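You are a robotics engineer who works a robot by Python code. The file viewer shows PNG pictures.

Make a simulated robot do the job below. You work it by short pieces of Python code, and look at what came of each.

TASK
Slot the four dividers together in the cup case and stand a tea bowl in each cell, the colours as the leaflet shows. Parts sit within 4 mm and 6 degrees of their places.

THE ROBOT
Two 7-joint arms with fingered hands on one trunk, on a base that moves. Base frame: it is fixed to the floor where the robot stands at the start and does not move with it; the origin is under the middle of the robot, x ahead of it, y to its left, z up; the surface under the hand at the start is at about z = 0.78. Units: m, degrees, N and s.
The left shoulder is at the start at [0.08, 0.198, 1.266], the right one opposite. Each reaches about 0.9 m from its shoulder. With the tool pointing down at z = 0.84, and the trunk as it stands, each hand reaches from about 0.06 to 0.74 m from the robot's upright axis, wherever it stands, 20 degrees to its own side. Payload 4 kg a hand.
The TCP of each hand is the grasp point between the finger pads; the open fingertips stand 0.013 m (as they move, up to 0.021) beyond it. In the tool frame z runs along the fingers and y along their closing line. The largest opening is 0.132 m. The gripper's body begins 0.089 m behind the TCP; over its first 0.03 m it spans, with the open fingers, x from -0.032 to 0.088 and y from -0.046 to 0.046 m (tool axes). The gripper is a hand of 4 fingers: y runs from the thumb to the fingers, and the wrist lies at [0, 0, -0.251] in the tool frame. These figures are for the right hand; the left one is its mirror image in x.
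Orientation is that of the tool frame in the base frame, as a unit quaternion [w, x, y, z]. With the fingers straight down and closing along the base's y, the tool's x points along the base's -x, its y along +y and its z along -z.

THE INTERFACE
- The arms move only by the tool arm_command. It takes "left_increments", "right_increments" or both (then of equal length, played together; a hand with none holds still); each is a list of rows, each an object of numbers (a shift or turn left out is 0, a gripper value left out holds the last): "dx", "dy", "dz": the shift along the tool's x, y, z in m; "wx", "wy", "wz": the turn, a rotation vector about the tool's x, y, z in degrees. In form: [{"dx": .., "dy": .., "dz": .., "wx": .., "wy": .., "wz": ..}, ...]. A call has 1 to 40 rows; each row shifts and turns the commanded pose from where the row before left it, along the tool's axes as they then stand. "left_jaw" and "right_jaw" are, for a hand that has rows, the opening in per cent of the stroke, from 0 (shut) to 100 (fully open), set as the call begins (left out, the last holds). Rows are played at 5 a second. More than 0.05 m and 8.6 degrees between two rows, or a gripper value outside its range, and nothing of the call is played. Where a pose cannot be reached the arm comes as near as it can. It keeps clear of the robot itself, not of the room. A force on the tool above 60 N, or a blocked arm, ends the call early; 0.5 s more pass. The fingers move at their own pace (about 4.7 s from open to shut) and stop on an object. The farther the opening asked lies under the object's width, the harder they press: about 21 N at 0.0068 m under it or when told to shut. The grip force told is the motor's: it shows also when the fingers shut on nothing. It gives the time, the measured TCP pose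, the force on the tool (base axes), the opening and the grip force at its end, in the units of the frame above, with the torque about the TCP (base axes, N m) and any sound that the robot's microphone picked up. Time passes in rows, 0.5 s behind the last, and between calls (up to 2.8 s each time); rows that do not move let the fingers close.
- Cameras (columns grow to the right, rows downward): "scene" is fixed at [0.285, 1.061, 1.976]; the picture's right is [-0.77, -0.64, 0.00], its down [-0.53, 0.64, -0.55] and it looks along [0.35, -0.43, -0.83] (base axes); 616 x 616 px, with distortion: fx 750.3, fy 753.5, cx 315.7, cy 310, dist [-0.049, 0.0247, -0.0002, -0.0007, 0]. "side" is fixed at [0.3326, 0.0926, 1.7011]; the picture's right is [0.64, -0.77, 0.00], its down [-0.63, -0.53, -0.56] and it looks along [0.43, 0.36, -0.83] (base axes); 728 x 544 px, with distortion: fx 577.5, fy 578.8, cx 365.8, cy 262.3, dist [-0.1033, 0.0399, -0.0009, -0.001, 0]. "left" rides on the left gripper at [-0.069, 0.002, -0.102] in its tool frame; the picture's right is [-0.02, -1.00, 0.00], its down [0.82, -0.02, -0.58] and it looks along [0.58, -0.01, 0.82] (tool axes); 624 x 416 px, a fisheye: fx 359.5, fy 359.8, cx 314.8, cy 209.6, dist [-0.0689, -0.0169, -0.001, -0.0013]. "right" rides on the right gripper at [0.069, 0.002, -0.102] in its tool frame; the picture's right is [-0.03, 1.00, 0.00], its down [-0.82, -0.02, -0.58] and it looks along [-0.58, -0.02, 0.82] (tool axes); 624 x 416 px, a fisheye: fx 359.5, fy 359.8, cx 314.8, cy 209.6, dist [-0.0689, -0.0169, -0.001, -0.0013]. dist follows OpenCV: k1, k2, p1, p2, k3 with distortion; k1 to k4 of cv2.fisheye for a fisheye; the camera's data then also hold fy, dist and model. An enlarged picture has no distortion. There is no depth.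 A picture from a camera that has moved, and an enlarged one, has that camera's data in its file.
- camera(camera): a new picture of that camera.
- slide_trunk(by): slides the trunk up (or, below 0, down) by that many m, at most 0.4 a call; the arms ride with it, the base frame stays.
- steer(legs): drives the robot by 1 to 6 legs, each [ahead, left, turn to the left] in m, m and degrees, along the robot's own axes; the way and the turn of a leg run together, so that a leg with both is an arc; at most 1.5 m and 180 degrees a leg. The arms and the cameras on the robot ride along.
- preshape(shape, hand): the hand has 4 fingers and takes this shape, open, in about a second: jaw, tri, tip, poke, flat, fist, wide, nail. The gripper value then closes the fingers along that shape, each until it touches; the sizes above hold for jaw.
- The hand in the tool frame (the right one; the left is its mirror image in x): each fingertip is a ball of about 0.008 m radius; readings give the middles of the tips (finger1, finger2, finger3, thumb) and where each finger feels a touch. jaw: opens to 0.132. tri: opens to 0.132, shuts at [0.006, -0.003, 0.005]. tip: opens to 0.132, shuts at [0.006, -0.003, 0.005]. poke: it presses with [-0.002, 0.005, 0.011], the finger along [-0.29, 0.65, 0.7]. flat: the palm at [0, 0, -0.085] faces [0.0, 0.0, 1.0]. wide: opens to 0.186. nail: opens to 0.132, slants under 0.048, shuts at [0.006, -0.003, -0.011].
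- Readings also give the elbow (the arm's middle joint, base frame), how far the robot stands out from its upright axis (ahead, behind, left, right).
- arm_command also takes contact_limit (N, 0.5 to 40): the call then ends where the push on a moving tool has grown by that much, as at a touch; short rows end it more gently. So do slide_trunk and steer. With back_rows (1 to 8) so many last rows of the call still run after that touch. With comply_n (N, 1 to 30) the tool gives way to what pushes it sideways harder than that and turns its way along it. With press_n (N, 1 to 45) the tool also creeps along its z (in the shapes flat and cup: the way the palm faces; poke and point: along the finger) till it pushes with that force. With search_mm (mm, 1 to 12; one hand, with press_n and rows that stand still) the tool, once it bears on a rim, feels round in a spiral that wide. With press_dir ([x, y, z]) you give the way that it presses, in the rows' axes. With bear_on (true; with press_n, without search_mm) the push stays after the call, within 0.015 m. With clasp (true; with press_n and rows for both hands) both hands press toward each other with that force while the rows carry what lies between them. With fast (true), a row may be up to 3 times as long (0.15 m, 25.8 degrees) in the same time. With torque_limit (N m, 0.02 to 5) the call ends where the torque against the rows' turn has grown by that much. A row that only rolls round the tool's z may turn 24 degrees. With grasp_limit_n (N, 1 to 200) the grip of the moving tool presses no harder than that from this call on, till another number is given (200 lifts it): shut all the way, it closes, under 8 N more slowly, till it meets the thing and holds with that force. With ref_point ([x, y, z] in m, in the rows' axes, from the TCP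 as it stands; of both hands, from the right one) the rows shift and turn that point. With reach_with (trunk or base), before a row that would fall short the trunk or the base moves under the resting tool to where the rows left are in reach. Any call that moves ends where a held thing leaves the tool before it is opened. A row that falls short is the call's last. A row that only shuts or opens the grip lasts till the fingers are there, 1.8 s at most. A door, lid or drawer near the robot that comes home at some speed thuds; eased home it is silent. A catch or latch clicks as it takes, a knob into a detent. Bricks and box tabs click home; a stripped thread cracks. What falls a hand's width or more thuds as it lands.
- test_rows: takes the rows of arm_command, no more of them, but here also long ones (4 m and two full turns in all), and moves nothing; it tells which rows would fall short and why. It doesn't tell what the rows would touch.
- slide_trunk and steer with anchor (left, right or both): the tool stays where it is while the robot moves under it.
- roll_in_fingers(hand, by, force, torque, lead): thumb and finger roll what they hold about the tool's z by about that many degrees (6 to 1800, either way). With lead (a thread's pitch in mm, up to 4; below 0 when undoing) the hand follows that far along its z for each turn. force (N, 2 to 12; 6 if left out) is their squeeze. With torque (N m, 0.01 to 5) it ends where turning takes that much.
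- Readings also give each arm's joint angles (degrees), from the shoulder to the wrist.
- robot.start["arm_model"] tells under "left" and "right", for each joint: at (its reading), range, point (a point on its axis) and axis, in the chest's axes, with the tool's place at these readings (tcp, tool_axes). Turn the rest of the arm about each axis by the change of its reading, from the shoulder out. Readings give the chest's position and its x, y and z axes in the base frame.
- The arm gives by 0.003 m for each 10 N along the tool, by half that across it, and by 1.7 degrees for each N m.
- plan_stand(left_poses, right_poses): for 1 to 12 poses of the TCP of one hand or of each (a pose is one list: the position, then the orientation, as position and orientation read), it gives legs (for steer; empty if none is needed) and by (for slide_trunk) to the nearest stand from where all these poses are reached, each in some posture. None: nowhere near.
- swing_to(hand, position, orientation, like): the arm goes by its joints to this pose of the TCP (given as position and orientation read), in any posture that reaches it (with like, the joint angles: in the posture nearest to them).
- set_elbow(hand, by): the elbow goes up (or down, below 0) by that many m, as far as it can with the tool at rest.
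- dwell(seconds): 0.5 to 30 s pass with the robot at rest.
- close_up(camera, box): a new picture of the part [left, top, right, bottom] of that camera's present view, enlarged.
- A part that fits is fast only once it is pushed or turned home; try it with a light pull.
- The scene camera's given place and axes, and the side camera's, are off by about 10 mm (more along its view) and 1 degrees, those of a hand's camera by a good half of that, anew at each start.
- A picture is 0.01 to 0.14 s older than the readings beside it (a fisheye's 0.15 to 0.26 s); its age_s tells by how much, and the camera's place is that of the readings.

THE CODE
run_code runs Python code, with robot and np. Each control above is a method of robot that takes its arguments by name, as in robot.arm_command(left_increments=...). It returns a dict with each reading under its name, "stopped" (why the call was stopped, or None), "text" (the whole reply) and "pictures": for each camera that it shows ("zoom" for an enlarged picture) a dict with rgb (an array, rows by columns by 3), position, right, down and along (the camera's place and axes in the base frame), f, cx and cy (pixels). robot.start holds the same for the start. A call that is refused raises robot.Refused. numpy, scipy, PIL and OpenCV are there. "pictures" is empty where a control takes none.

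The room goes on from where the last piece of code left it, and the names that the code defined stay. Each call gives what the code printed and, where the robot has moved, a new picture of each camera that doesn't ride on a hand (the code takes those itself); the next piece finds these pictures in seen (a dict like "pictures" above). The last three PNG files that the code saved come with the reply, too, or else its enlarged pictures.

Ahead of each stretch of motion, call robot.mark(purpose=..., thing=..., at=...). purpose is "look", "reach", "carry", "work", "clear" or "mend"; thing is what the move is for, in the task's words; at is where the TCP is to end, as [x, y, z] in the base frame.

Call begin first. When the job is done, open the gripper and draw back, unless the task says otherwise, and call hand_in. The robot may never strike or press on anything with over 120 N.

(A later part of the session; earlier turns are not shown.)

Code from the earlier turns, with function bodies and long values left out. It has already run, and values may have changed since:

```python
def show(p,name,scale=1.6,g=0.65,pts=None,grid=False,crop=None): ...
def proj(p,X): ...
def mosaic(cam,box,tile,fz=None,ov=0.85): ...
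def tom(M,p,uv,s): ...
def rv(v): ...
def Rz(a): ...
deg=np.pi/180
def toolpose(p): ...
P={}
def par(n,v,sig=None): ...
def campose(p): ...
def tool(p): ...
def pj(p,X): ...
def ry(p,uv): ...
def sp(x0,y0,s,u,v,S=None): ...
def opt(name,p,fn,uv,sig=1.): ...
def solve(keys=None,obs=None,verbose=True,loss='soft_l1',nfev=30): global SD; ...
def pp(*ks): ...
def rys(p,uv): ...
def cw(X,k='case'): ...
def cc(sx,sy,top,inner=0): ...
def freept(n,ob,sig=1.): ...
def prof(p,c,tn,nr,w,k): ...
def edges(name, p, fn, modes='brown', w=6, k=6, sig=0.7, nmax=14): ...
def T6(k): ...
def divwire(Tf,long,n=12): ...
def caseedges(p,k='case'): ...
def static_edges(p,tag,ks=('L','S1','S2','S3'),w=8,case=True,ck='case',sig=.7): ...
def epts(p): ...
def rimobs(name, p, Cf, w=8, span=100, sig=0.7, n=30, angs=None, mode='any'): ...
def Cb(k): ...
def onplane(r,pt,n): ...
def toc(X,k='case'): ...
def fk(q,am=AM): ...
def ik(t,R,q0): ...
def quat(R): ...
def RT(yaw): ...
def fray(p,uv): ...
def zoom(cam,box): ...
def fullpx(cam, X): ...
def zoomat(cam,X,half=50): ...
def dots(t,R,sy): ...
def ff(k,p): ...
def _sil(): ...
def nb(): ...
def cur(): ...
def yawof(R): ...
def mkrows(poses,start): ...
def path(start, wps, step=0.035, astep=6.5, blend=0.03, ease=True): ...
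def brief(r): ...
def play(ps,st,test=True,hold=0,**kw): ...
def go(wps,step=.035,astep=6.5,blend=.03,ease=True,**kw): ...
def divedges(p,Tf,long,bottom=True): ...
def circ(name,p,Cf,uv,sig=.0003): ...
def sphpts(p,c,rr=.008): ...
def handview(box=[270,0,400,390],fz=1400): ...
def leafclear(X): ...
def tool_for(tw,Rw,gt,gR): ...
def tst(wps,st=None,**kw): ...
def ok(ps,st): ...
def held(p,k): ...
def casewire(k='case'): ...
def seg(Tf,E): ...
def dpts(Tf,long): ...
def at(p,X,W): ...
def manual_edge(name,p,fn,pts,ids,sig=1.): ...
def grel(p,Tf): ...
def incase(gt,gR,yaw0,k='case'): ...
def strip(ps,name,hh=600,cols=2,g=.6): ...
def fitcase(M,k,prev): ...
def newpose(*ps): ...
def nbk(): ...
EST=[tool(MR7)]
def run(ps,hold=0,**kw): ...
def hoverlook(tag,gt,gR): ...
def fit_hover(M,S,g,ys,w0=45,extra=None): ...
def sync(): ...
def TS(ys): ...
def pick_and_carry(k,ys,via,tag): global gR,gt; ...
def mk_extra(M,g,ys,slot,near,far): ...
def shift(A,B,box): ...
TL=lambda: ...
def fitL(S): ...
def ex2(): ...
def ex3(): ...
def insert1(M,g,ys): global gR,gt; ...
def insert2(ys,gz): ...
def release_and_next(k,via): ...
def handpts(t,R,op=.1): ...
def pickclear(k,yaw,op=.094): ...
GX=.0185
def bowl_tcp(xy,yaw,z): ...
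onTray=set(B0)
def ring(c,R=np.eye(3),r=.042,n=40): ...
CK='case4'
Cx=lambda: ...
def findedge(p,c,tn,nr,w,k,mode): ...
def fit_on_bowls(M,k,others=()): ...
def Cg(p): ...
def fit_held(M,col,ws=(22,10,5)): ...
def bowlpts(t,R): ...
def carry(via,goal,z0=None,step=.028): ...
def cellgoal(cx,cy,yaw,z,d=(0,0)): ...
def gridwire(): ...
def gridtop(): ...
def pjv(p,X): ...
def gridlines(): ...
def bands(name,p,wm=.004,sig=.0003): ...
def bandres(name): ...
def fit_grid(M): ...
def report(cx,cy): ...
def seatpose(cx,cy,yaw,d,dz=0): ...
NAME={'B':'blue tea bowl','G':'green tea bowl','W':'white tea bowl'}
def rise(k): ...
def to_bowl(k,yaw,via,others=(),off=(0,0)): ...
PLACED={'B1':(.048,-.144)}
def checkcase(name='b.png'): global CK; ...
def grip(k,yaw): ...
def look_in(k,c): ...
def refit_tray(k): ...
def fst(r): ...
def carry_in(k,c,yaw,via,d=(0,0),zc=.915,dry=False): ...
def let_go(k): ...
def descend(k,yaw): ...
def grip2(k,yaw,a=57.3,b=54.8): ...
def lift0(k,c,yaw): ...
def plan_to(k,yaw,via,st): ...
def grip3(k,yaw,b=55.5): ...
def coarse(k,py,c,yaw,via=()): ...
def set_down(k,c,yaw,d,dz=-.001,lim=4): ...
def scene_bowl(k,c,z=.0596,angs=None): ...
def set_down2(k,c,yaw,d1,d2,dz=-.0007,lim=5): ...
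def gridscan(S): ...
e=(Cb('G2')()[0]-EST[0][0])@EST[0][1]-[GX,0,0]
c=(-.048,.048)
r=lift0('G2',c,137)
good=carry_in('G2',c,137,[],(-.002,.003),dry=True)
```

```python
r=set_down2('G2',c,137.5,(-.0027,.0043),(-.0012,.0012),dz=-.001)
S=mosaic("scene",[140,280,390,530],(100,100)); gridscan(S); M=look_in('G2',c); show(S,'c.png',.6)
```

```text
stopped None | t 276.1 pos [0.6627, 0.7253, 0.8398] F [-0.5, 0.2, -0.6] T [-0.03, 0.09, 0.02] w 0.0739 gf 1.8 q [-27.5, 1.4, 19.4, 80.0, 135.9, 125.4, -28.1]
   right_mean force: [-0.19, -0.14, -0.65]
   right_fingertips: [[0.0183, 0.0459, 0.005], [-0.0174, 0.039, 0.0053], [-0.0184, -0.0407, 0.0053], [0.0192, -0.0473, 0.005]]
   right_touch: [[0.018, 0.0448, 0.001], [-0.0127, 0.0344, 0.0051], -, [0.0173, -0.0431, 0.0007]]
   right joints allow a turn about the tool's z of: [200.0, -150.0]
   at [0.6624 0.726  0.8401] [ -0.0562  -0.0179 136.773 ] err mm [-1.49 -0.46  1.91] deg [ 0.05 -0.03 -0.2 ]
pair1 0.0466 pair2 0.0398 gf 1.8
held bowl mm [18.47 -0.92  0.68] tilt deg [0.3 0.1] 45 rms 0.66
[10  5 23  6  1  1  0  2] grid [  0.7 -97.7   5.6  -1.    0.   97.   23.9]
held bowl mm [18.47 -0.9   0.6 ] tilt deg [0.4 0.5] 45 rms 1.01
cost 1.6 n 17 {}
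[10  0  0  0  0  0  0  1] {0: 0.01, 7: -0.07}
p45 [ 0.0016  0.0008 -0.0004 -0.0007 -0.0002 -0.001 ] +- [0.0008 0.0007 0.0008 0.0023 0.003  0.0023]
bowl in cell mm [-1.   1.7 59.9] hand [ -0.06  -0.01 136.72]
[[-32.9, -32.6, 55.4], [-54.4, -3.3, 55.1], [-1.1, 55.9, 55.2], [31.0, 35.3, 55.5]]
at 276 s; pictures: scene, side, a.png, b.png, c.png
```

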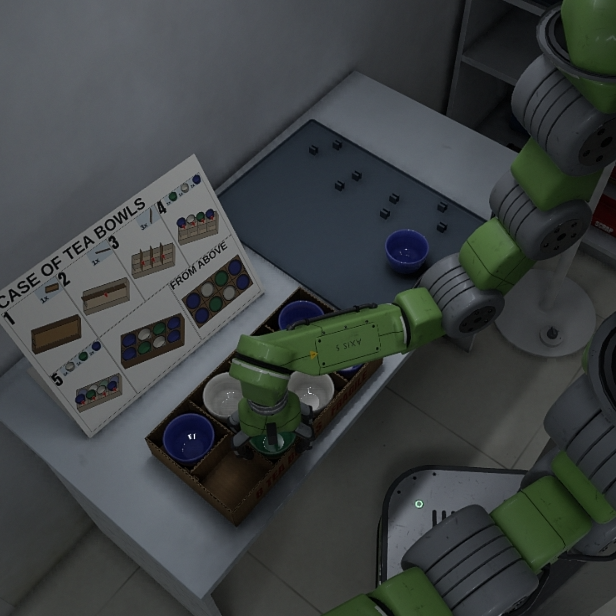

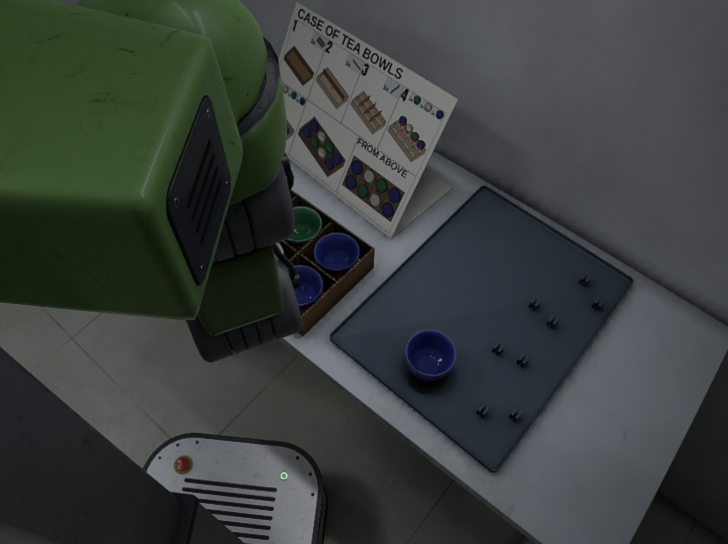

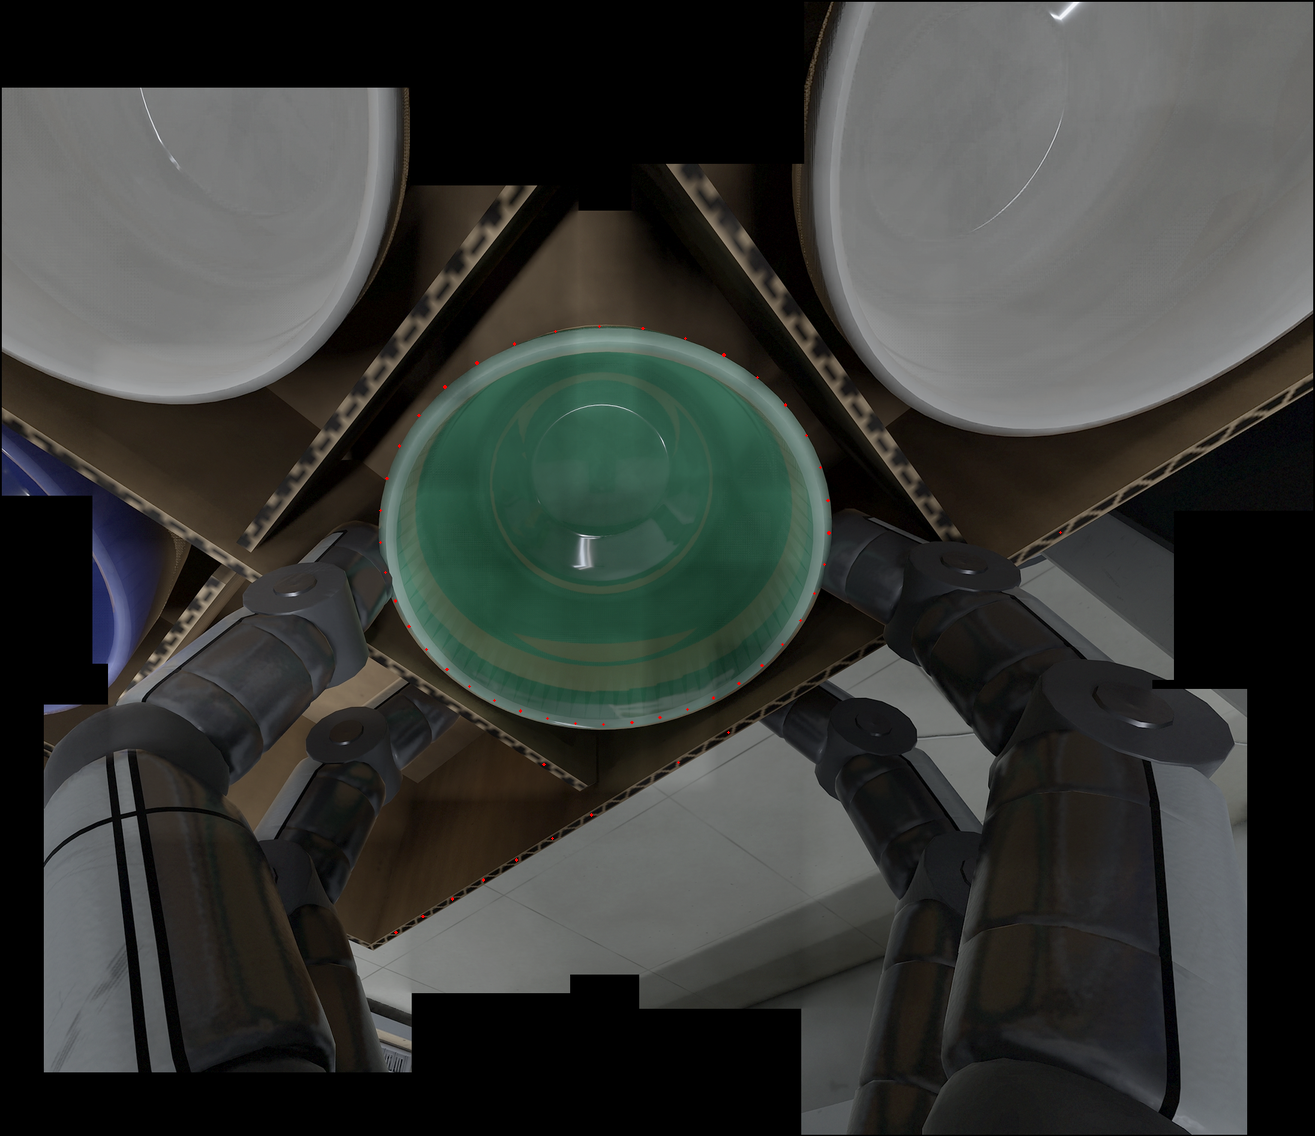

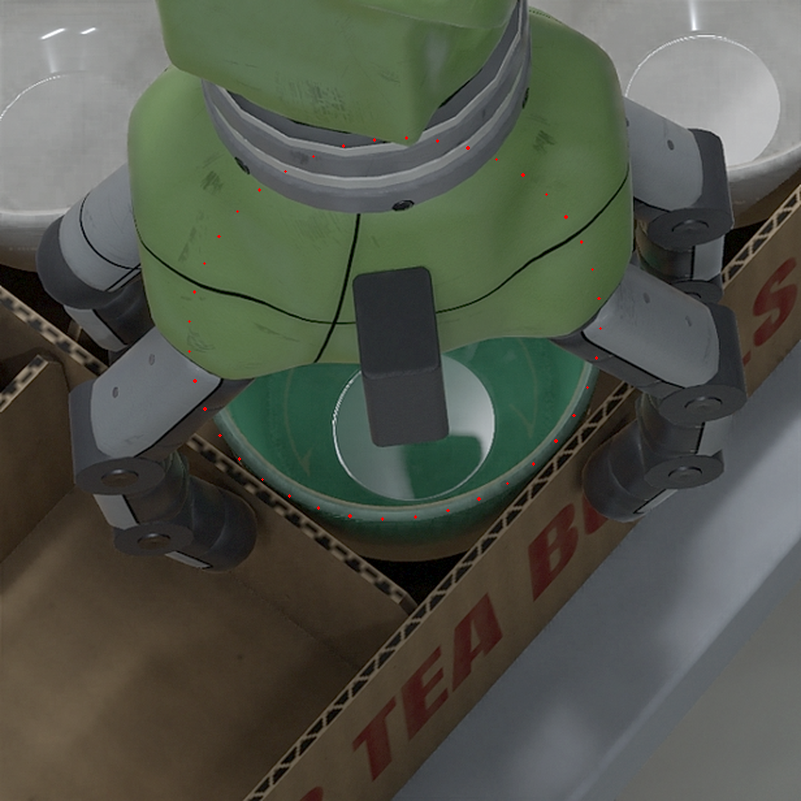

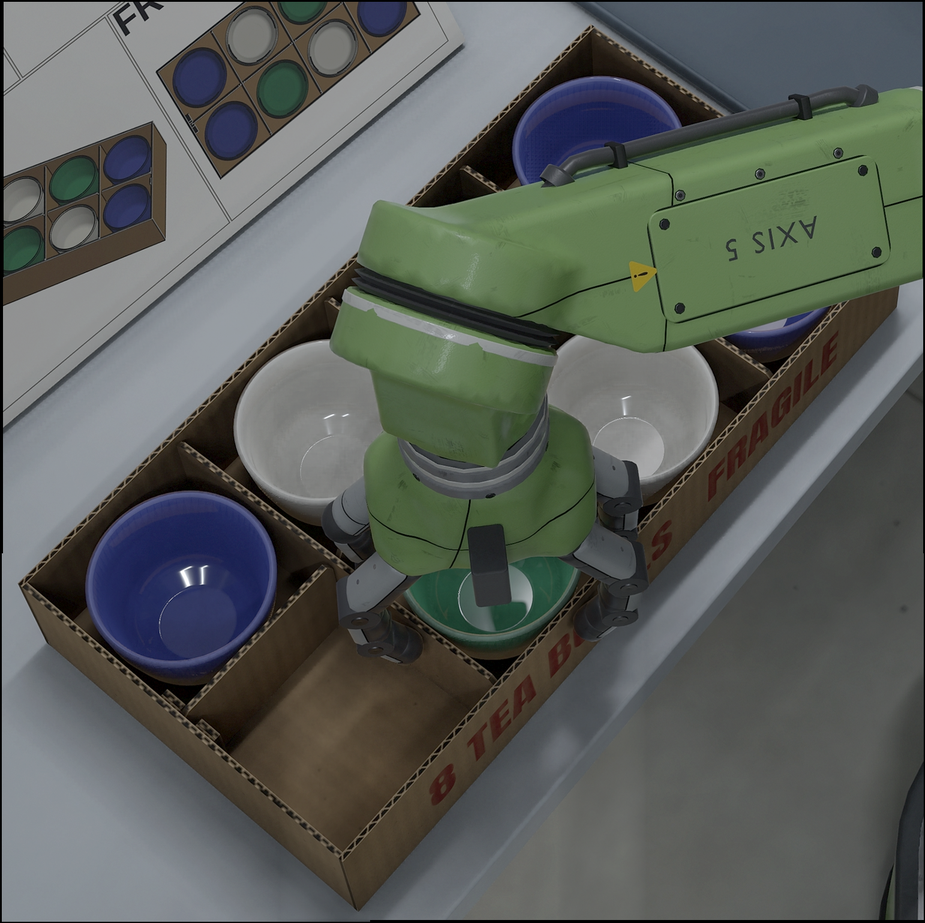

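```python
robot.mark(purpose="clear",thing=NAME['G'],at=[float(EST[0][0][0]),float(EST[0][0][1]),.872])
t,R=EST[0]
r=run([],hold=3,right_jaw=59,test=False); fst(r)
r=run([(t+[.0007,.0008,.0005],R)],hold=2,right_jaw=62,test=False); fst(r)
PLACED['G2']=c
rise('G2')
M=to_bowl('B3',138,[((.70,.48,.876),RT(138))],others=())
P['grid']=np.array([.9,-95.5,27,.7,12,97,15])/1000
S=checkcase(); gridscan(S)
```

```text
stopped None | t 277.2 pos [0.6633, 0.7268, 0.839] F [1.7, 1.9, 0.2] T [-0.02, 0.04, 0.06] w 0.076 gf 0.1 q [-27.6, 1.5, 19.4, 79.9, 135.9, 125.2, -28.0]
   right_mean force: [0.94, -0.14, 0.07]
   right_fingertips: [[0.0184, 0.0472, 0.0051], [-0.019, 0.0421, 0.0051], [-0.0179, -0.0429, 0.0042], [0.019, -0.0491, 0.0047]]
   right_touch: [[0.0144, 0.0556, -0.0045], -, -, -]
   right joints allow a turn about the tool's z of: [200.0, -150.0]
pair1 0.0482 pair2 0.0425 gf 0.1
stopped None | t 278.3 pos [0.6634, 0.7267, 0.8412] F [1.4, -0.4, 0.3] T [-0.02, 0.04, 0.05] w 0.079 gf 0.1 q [-27.5, 1.7, 19.4, 79.7, 135.9, 125.3, -28.2]
   right_mean force: [1.5, -0.45, -0.04]
   right_fingertips: [[0.0168, 0.0498, 0.0051], [-0.0175, 0.0439, 0.0057], [-0.0175, -0.0458, 0.0052], [0.0194, -0.0509, 0.0058]]
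   right_touch: [[0.0127, 0.0604, -0.0057], -, -, [0.0139, -0.0593, 0.0048]]
   right joints allow a turn about the tool's z of: [200.0, -150.0]
   at [0.6647 0.7264 0.8376] [ -0.1187   0.0712 136.7029] err mm [-0.06 -1.21 -2.58] deg [-0.01 -0.1  -0.02]
pair1 0.0504 pair2 0.0448 gf 0.1
stopped None | t 279.6 pos [0.6648, 0.7258, 0.8726] F [0.8, 0.4, 0.1] T [0.02, -0.01, 0.0] w 0.0809 gf 0.1 q [-27.4, -0.1, 24.4, 81.7, 130.4, 133.9, -33.7]
   right_fingertips: [[0.0184, 0.0493, 0.0057], [-0.0182, 0.0479, 0.0048], [-0.0184, -0.048, 0.005], [0.0176, -0.0502, 0.0054]]
   right joints allow a turn about the tool's z of: [210.0, -140.0]
   at [0.6638 0.7264 0.8729] [ -0.1787  -0.0396 136.6406] err mm [-0.27 -0.16  0.85] deg [ 0.03  0.02 -0.12]
15 leaf 0.14808867755468713 wall 0.36221970628144895 pick 1
stopped None | t 283.3 pos [0.7102, 0.2811, 0.8685] F [-0.3, 0.1, 0.5] T [-0.01, 0.03, 0.0] w 0.0933 gf 0.0 q [54.9, -34.4, 36.1, 102.8, 131.3, 132.4, -116.6]
   right_mean force: [0.08, -0.08, 0.05]
   right_fingertips: [[0.0179, 0.0555, 0.0054], [-0.0179, 0.0547, 0.0043], [-0.0181, -0.0547, 0.0055], [0.018, -0.0547, 0.006]]
   right joints allow a turn about the tool's z of: [290.0, -60.0]
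   at [0.7125 0.2817 0.8668] [  0.2115  -0.2779 138.1985] err mm [ 2.29  1.   -1.17] deg [0.03 0.35 0.2 ]
cost 14.3 n 54 {}
[48]
p46 [-0.0015 -0.0002  0.0013 -0.0009  0.0026 -0.0001] +- [0.0001 0.0001 0.0001 0.0027 0.0031 0.003 ]
tool [0.711  0.2815 0.8681] [  0.3466  -0.3532 138.1893] bowl in tool [18.5627  1.0163 28.2771]
case13 [ 0.7266  0.6647  0.7792 -0.0093] moved mm [-0.0251  0.0075 -0.0005 -0.0174] rms 0.6807681851639027 71
grid [  0.1 -96.4  19.6   0.4  19.6  95.    0. ]
B1 off mm [1.4 0.6] n 40 med 0.41
G1 off mm [ 2.1 -0.4] n 40 med 0.84
W2 off mm [ 2.2 -0. ] n 40 med 1.26
B2 off mm [-1.6  0.9] n 35 med 0.58
B4 off mm [-0.   1.2] n 40 med 0.46
W1 off mm [-1.3  1.5] n 40 med 0.33
G2 off mm [-1.8  2.2] n 38 med 0.51
[13 12 27  6  7  6  3  3] grid [  0.1 -96.4  19.4   0.4  19.3  97.5 -83.1]
at 283 s; pictures: scene, side, a.png, b.png
```

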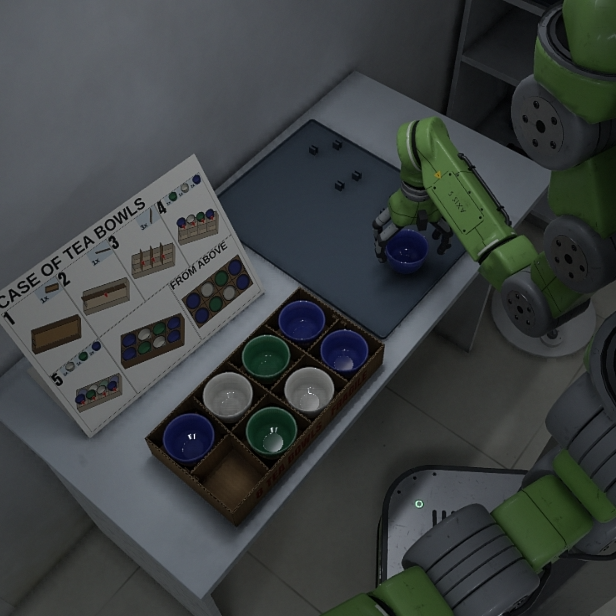

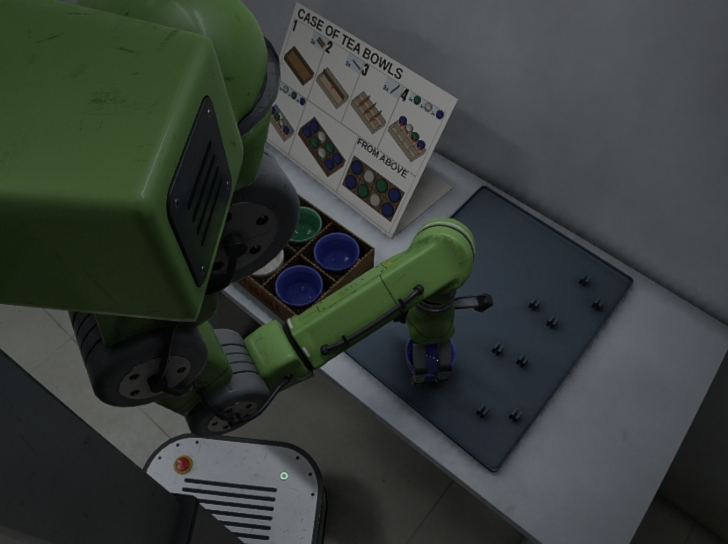

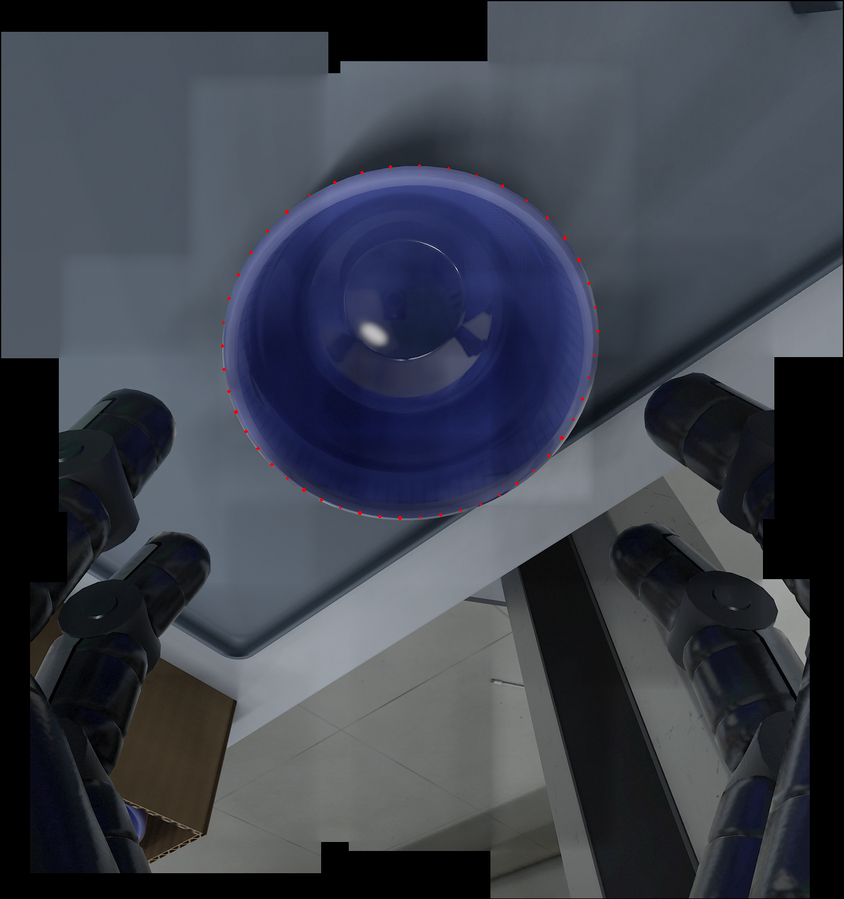

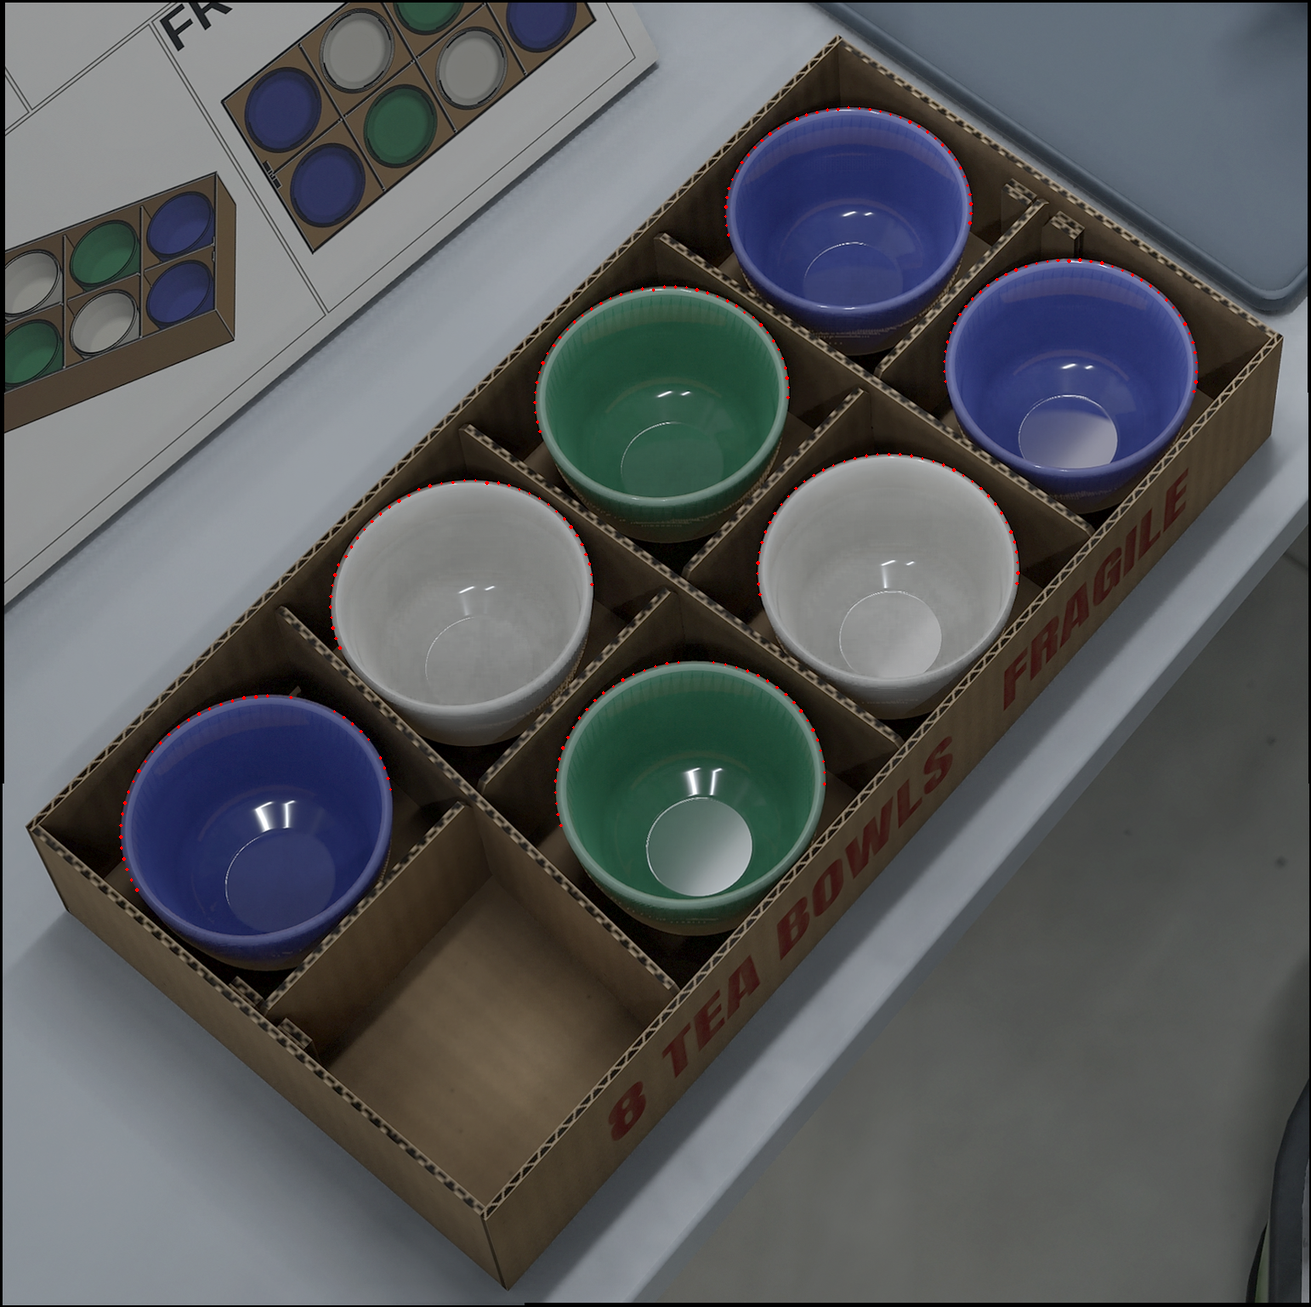

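```python
z=zoomat('scene',cw([-.02,.17,.056],CK)[0],22)
G=np.array([[x,y,.0565] for x in(-.0025,-.0145) for y in(.1846,.191)])
show(z,'c.png',1.3,pts=pj(z,cw(G,CK)))
r=descend('B3',138)
e=(Cb('B3')()[0]-EST[0][0])@EST[0][1]-[GX,0,0]
if np.abs(e).max()<.003: r=grip3('B3',138,55.5)
```

```text
stopped None | t 285.4 pos [0.7091, 0.2807, 0.8409] F [-0.2, -0.3, 0.4] T [0.02, -0.02, 0.01] w 0.0933 gf 0.1 q [55.2, -32.9, 31.0, 102.0, 136.6, 124.2, -111.2]
   right_mean force: [-0.47, -0.1, 0.15]
   right_fingertips: [[0.0179, 0.0555, 0.0054], [-0.0179, 0.0547, 0.0043], [-0.0181, -0.0547, 0.0055], [0.018, -0.0547, 0.006]]
   right joints allow a turn about the tool's z of: [280.0, -60.0]
   at [0.7099 0.2796 0.8395] [ -0.0097   0.2566 137.7496] err mm [-0.27 -1.15 -0.47] deg [-0.16 -0.2  -0.25]
cost 17.5 n 54 {}
[48]
p47 [-0.0004  0.0014  0.0006 -0.0013  0.0033  0.0001] +- [0.0001 0.0001 0.0001 0.0026 0.003  0.003 ]
tool [0.7095 0.2809 0.8401] [  0.1701   0.1663 137.7551] bowl in tool [19.1282 -0.3734  0.4388]
stopped None | t 288.7 pos [0.7127, 0.2798, 0.841] F [-0.3, -0.7, -1.0] T [0.02, -0.01, 0.03] w 0.0734 gf 0.6 q [55.4, -32.4, 31.3, 101.3, 136.4, 124.9, -112.2]
   right_mean force: [-0.43, -0.21, -0.09]
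   right_fingertips: [[0.0183, 0.0453, 0.0046], [-0.0182, 0.0402, 0.0054], [-0.0184, -0.0417, 0.0054], [0.0181, -0.0471, 0.0053]]
   right_touch: [[0.0176, 0.0405, 0.0041], -, -, [0.0185, -0.041, 0.0007]]
   right joints allow a turn about the tool's z of: [280.0, -60.0]
   at [0.7107 0.2806 0.8398] [ -0.0124  -0.222  138.1669] err mm [ 0.55 -0.14 -0.19] deg [0.16 0.16 0.17]
pair1 0.0462 pair2 0.041 gf 0.6
held bowl mm [18.73 -0.29 -0.06] tilt deg [-0.  -0.1] 47 rms 0.63
at 289 s; pictures: scene, side, c.png, a.png
```

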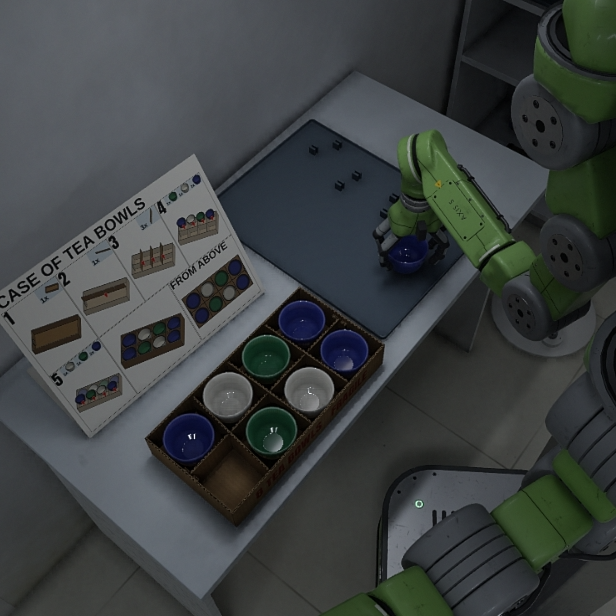

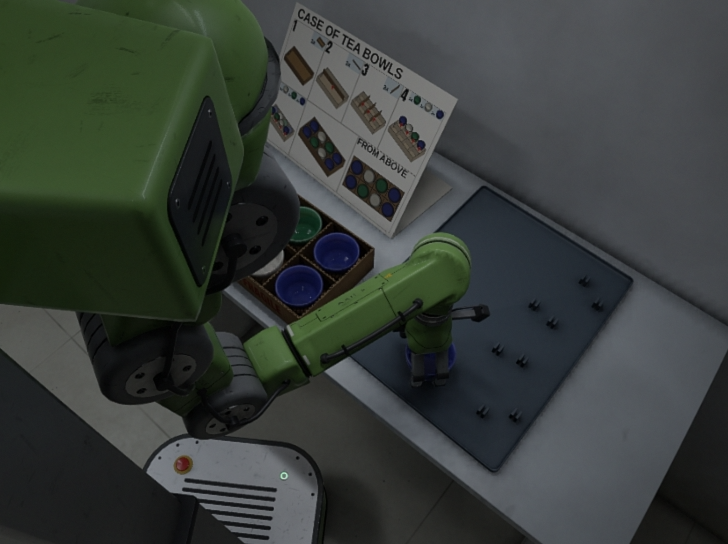

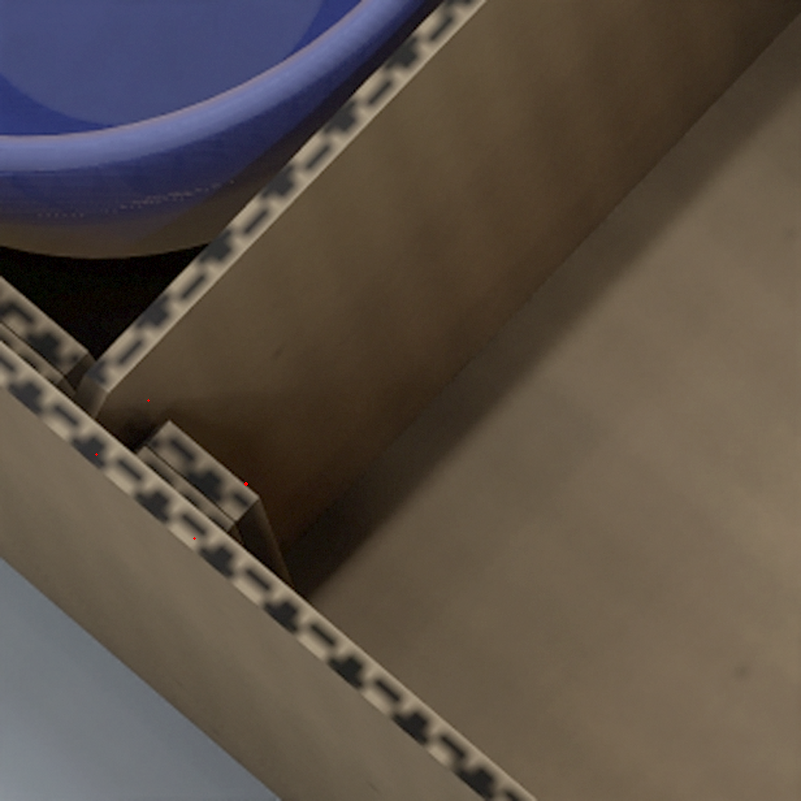

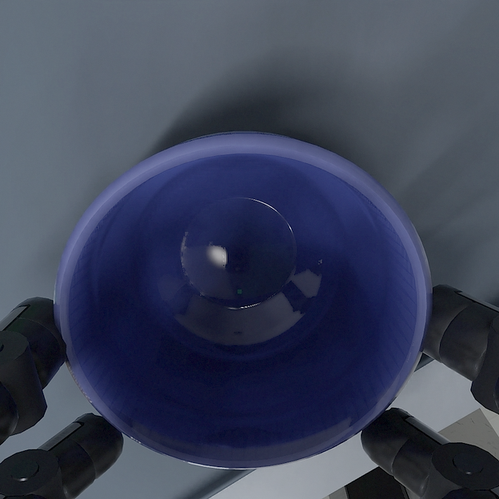

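```python
c=(-.048,.144)
r=lift0('B3',c,135)
good=carry_in('B3',c,135,[],(-.002,.002),dry=True); print(good)
if good and r['right_mean force'][2]<-.9 and abs(P['gb'][2])<.0009 and abs(P['gb'][3:]).max()<4*deg and r['right_grip_force']>.9:
    onTray.discard('B3'); M=carry_in('B3',c,135,[],(-.002,.002))
```

```text
stopped None | t 290.4 pos [0.711, 0.2801, 0.8431] F [0.1, -0.4, -1.1] T [0.0, 0.04, -0.03] w 0.0724 gf 1.0 q [55.5, -32.6, 31.9, 101.5, 135.9, 125.8, -112.8]
   right_mean force: [0.12, -0.23, -1.13]
   right_fingertips: [[0.0177, 0.0449, 0.0049], [-0.0184, 0.0405, 0.0044], [-0.018, -0.0405, 0.0051], [0.0181, -0.0471, 0.0053]]
   right_touch: [[0.0177, 0.0391, 0.0042], -, -, [0.0181, -0.0422, 0.0005]]
   right joints allow a turn about the tool's z of: [290.0, -60.0]
   at [0.7104 0.2818 0.8417] [ -0.1809  -0.2089 138.3243] err mm [ 0.24  1.03 -2.3 ] deg [0.27 0.03 0.32]
pair1 0.046 pair2 0.0405 gf 1.0
held bowl mm [18.74 -0.66  0.42] tilt deg [ 0.  -0.3] 47 rms 0.62
32 leaf 0.17160200366804218
True
32 leaf 0.17160200366804218
stopped None | t 297.8 pos [0.6628, 0.8239, 0.8663] F [-0.7, -0.1, -1.9] T [0.05, 0.02, 0.0] w 0.0733 gf 1.1 q [-32.7, 24.3, 6.1, 69.2, 137.2, 123.2, -20.0]
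   right_mean force: [-0.16, 0.2, -1.28]
   right_fingertips: [[0.0177, 0.0461, 0.0057], [-0.0177, 0.0409, 0.0055], [-0.0178, -0.0417, 0.0044], [0.0181, -0.0471, 0.0053]]
   right_touch: [[0.0179, 0.0397, 0.004], -, -, [0.0186, -0.0408, 0.0008]]
   right joints allow a turn about the tool's z of: [190.0, -150.0]
   at [0.6642 0.8239 0.8647] [ -0.2997  -0.0753 134.9459] err mm [-0.8  -0.39 -1.3 ] deg [ 0.26 -0.16  0.18]
held bowl mm [18.77 -0.61  0.45] tilt deg [-0.1  0.1] 43 rms 0.97
cost 1.5 n 12 {}
[1 0 0 4 1 0 0 0] {0: 0.08, 3: -0.02, 4: -0.17}
p48 [-0.0012  0.001  -0.0002  0.001  -0.0004  0.0013] +- [0.0003 0.0006 0.0005 0.0029 0.0029 0.0028]
bowl in cell mm [-3.4  2.9 84.9] hand [ -0.33  -0.1  135.02]
[[-36.8, -29.7, 79.3], [-58.5, -1.2, 79.6], [-0.7, 57.8, 81.2], [28.7, 36.6, 80.3]]
at 298 s; pictures: scene, side, a.png, b.png
```

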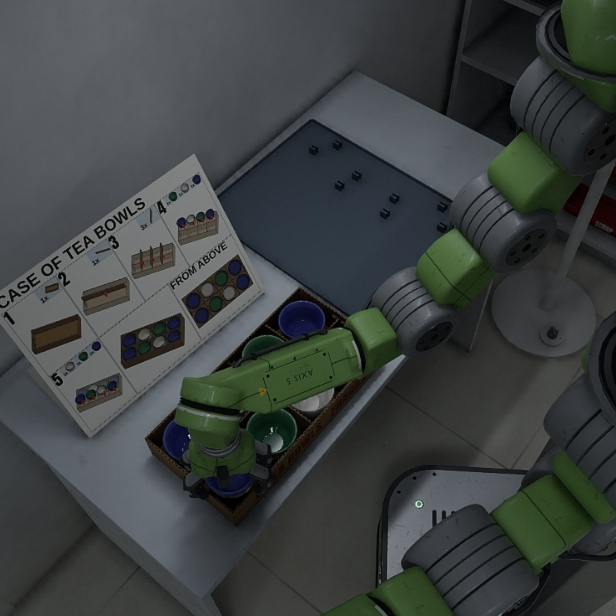

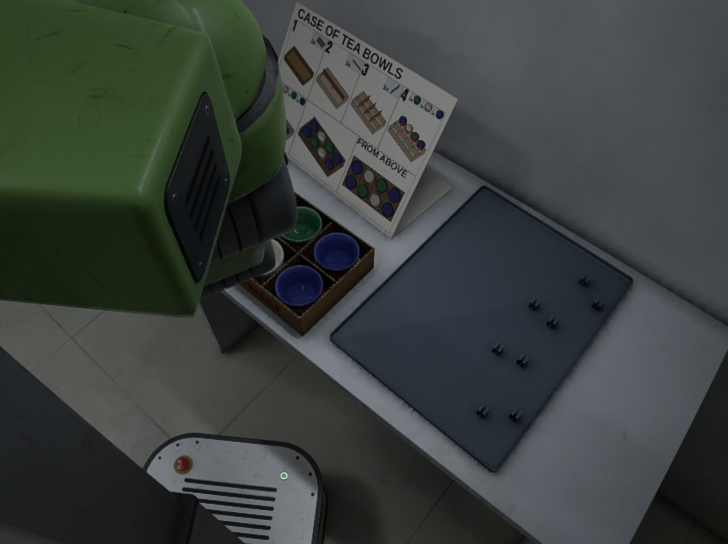

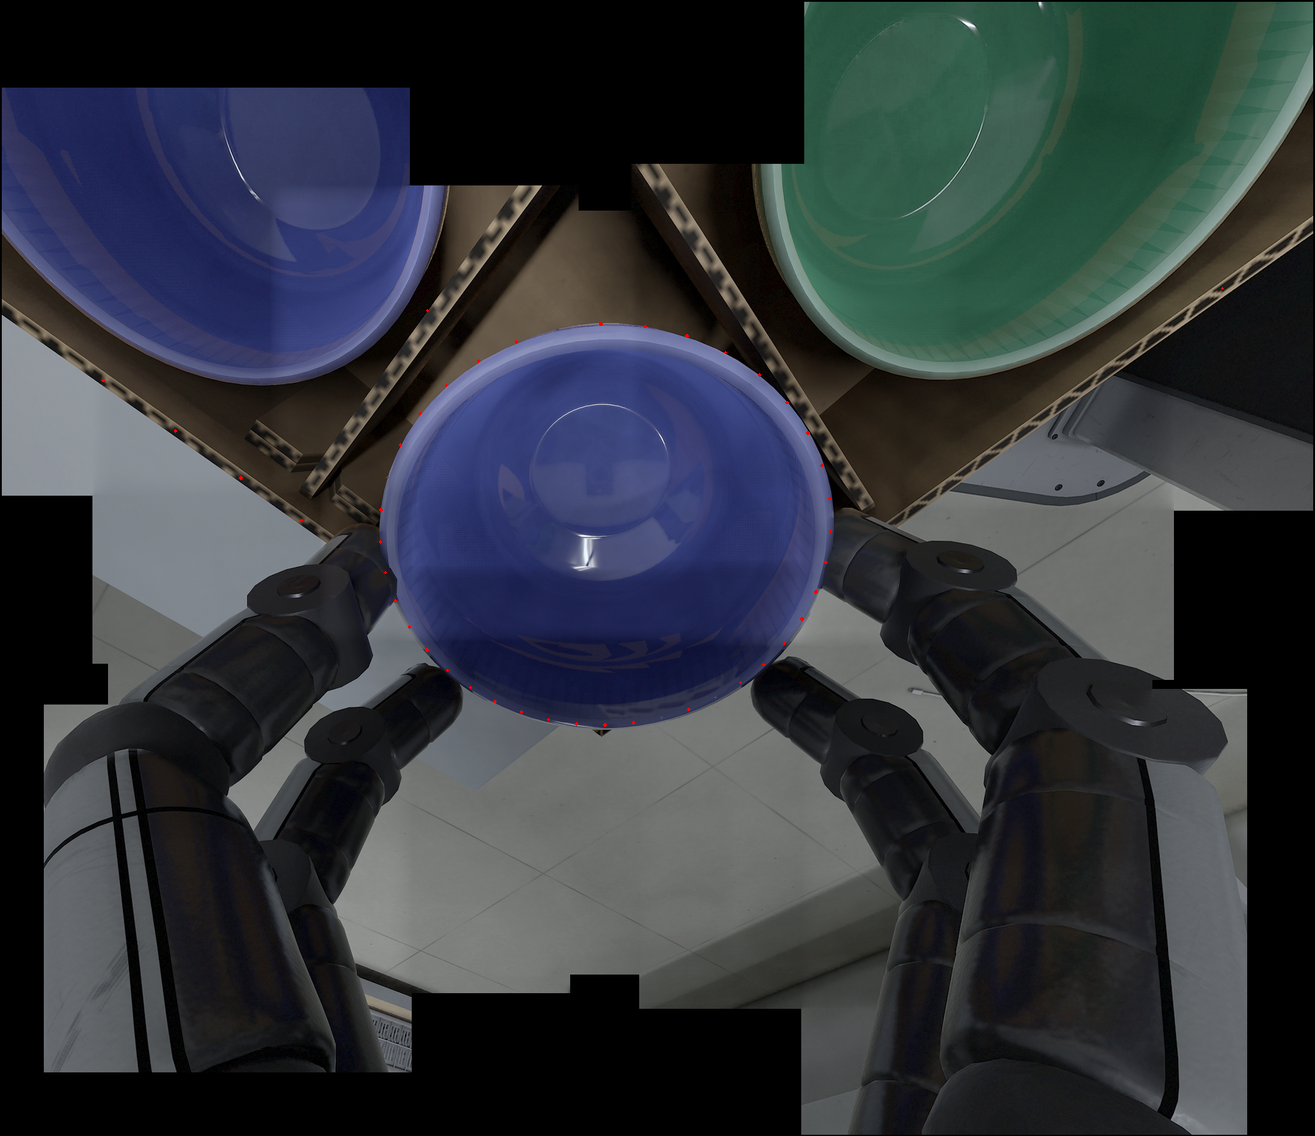

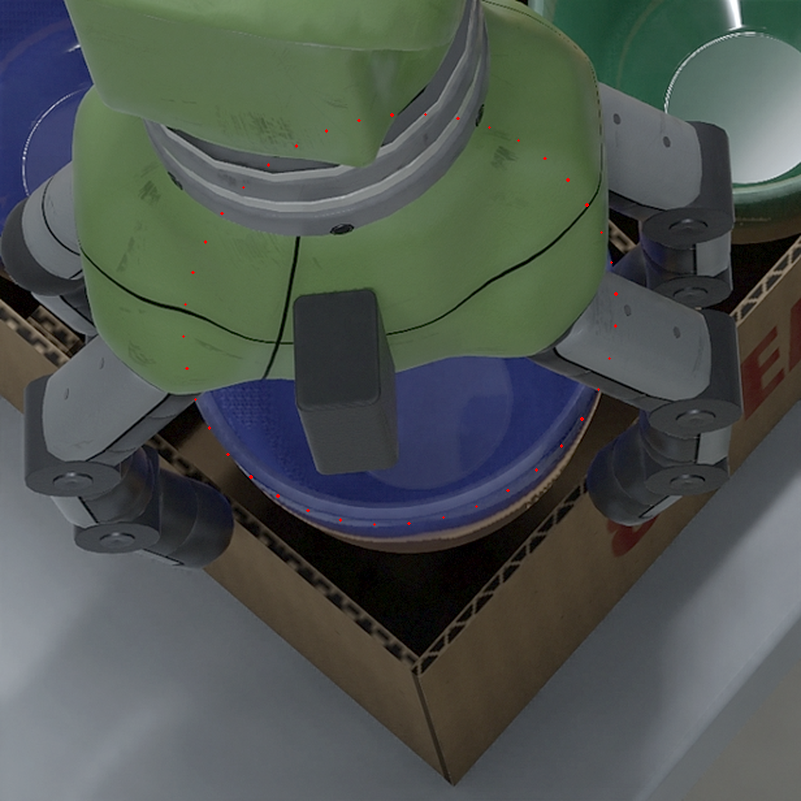

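```python
d1=np.array([-.0017,.002]); d2=np.array([-.0005,.0003]); ps=[]
for h,f in((.022,0),(.0185,0),(.015,0),(.012,0),(.009,.2),(.0065,.7),(.004,1),(.002,1),(.0008,1),(0,1)):
    ps.append(seatpose(*c,135,d1*(1-f)+d2*f,h-.0005))
r=run(ps,hold=3,contact_limit=5); fst(r)
S=mosaic("scene",[140,280,390,530],(100,100)); M=look_in('B3',c); show(S,'c.png',.7)
```

```text
stopped stopped in row 8 (right hand): the force on the tool changed by as much as was asked; the commanded pose now lies on the row's line, as far along as the tool got | t 300.0 pos [0.6644, 0.8226, 0.8488] F [-0.4, -0.4, -0.1] T [0.05, -0.03, -0.01] w 0.0734 gf 0.8 q [-32.4, 25.2, 4.2, 67.0, 140.0, 118.4, -16.8]
   right_fingertips: [[0.0177, 0.0461, 0.0057], [-0.0183, 0.0417, 0.005], [-0.0178, -0.0417, 0.0044], [0.0181, -0.0471, 0.0053]]
   right_touch: [[0.0183, 0.0392, 0.0043], [-0.0125, 0.0365, 0.0058], -, [0.0173, -0.0461, 0.0057]]
   right joints allow a turn about the tool's z of: [190.0, -150.0]
   stopped in row 8 (right hand): the force on the tool changed by as much as was asked; the commanded pose now lies on the row's line, as far along as the tool got
   at [0.6662 0.823  0.8471] [ -0.2034  -0.0032 134.4178] err mm [0.31 0.61 8.35] deg [ 0.14 -0.14 -0.05]
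pair1 0.0466 pair2 0.0417 gf 0.8
held bowl mm [18.68 -0.48  0.43] tilt deg [-0.4 -0.6] 40 rms 0.92
cost 0.4 n 13 {}
[2 0 0 4 1 0 0 0] {0: 0.01, 3: 0.0, 4: -0.01}
p49 [ 0.0001  0.0007  0.0004  0.0002  0.0004 -0.0005] +- [0.0003 0.0003 0.0004 0.003  0.0026 0.0024]
bowl in cell mm [-0.3  1.6 67.9] hand [ -0.2   -0.04 134.39]
[[-34.0, -30.6, 62.5], [-56.3, -2.0, 63.2], [3.1, 56.5, 64.1], [32.3, 34.9, 63.2]]
at 300 s; pictures: scene, side, a.png, b.png, c.png
```

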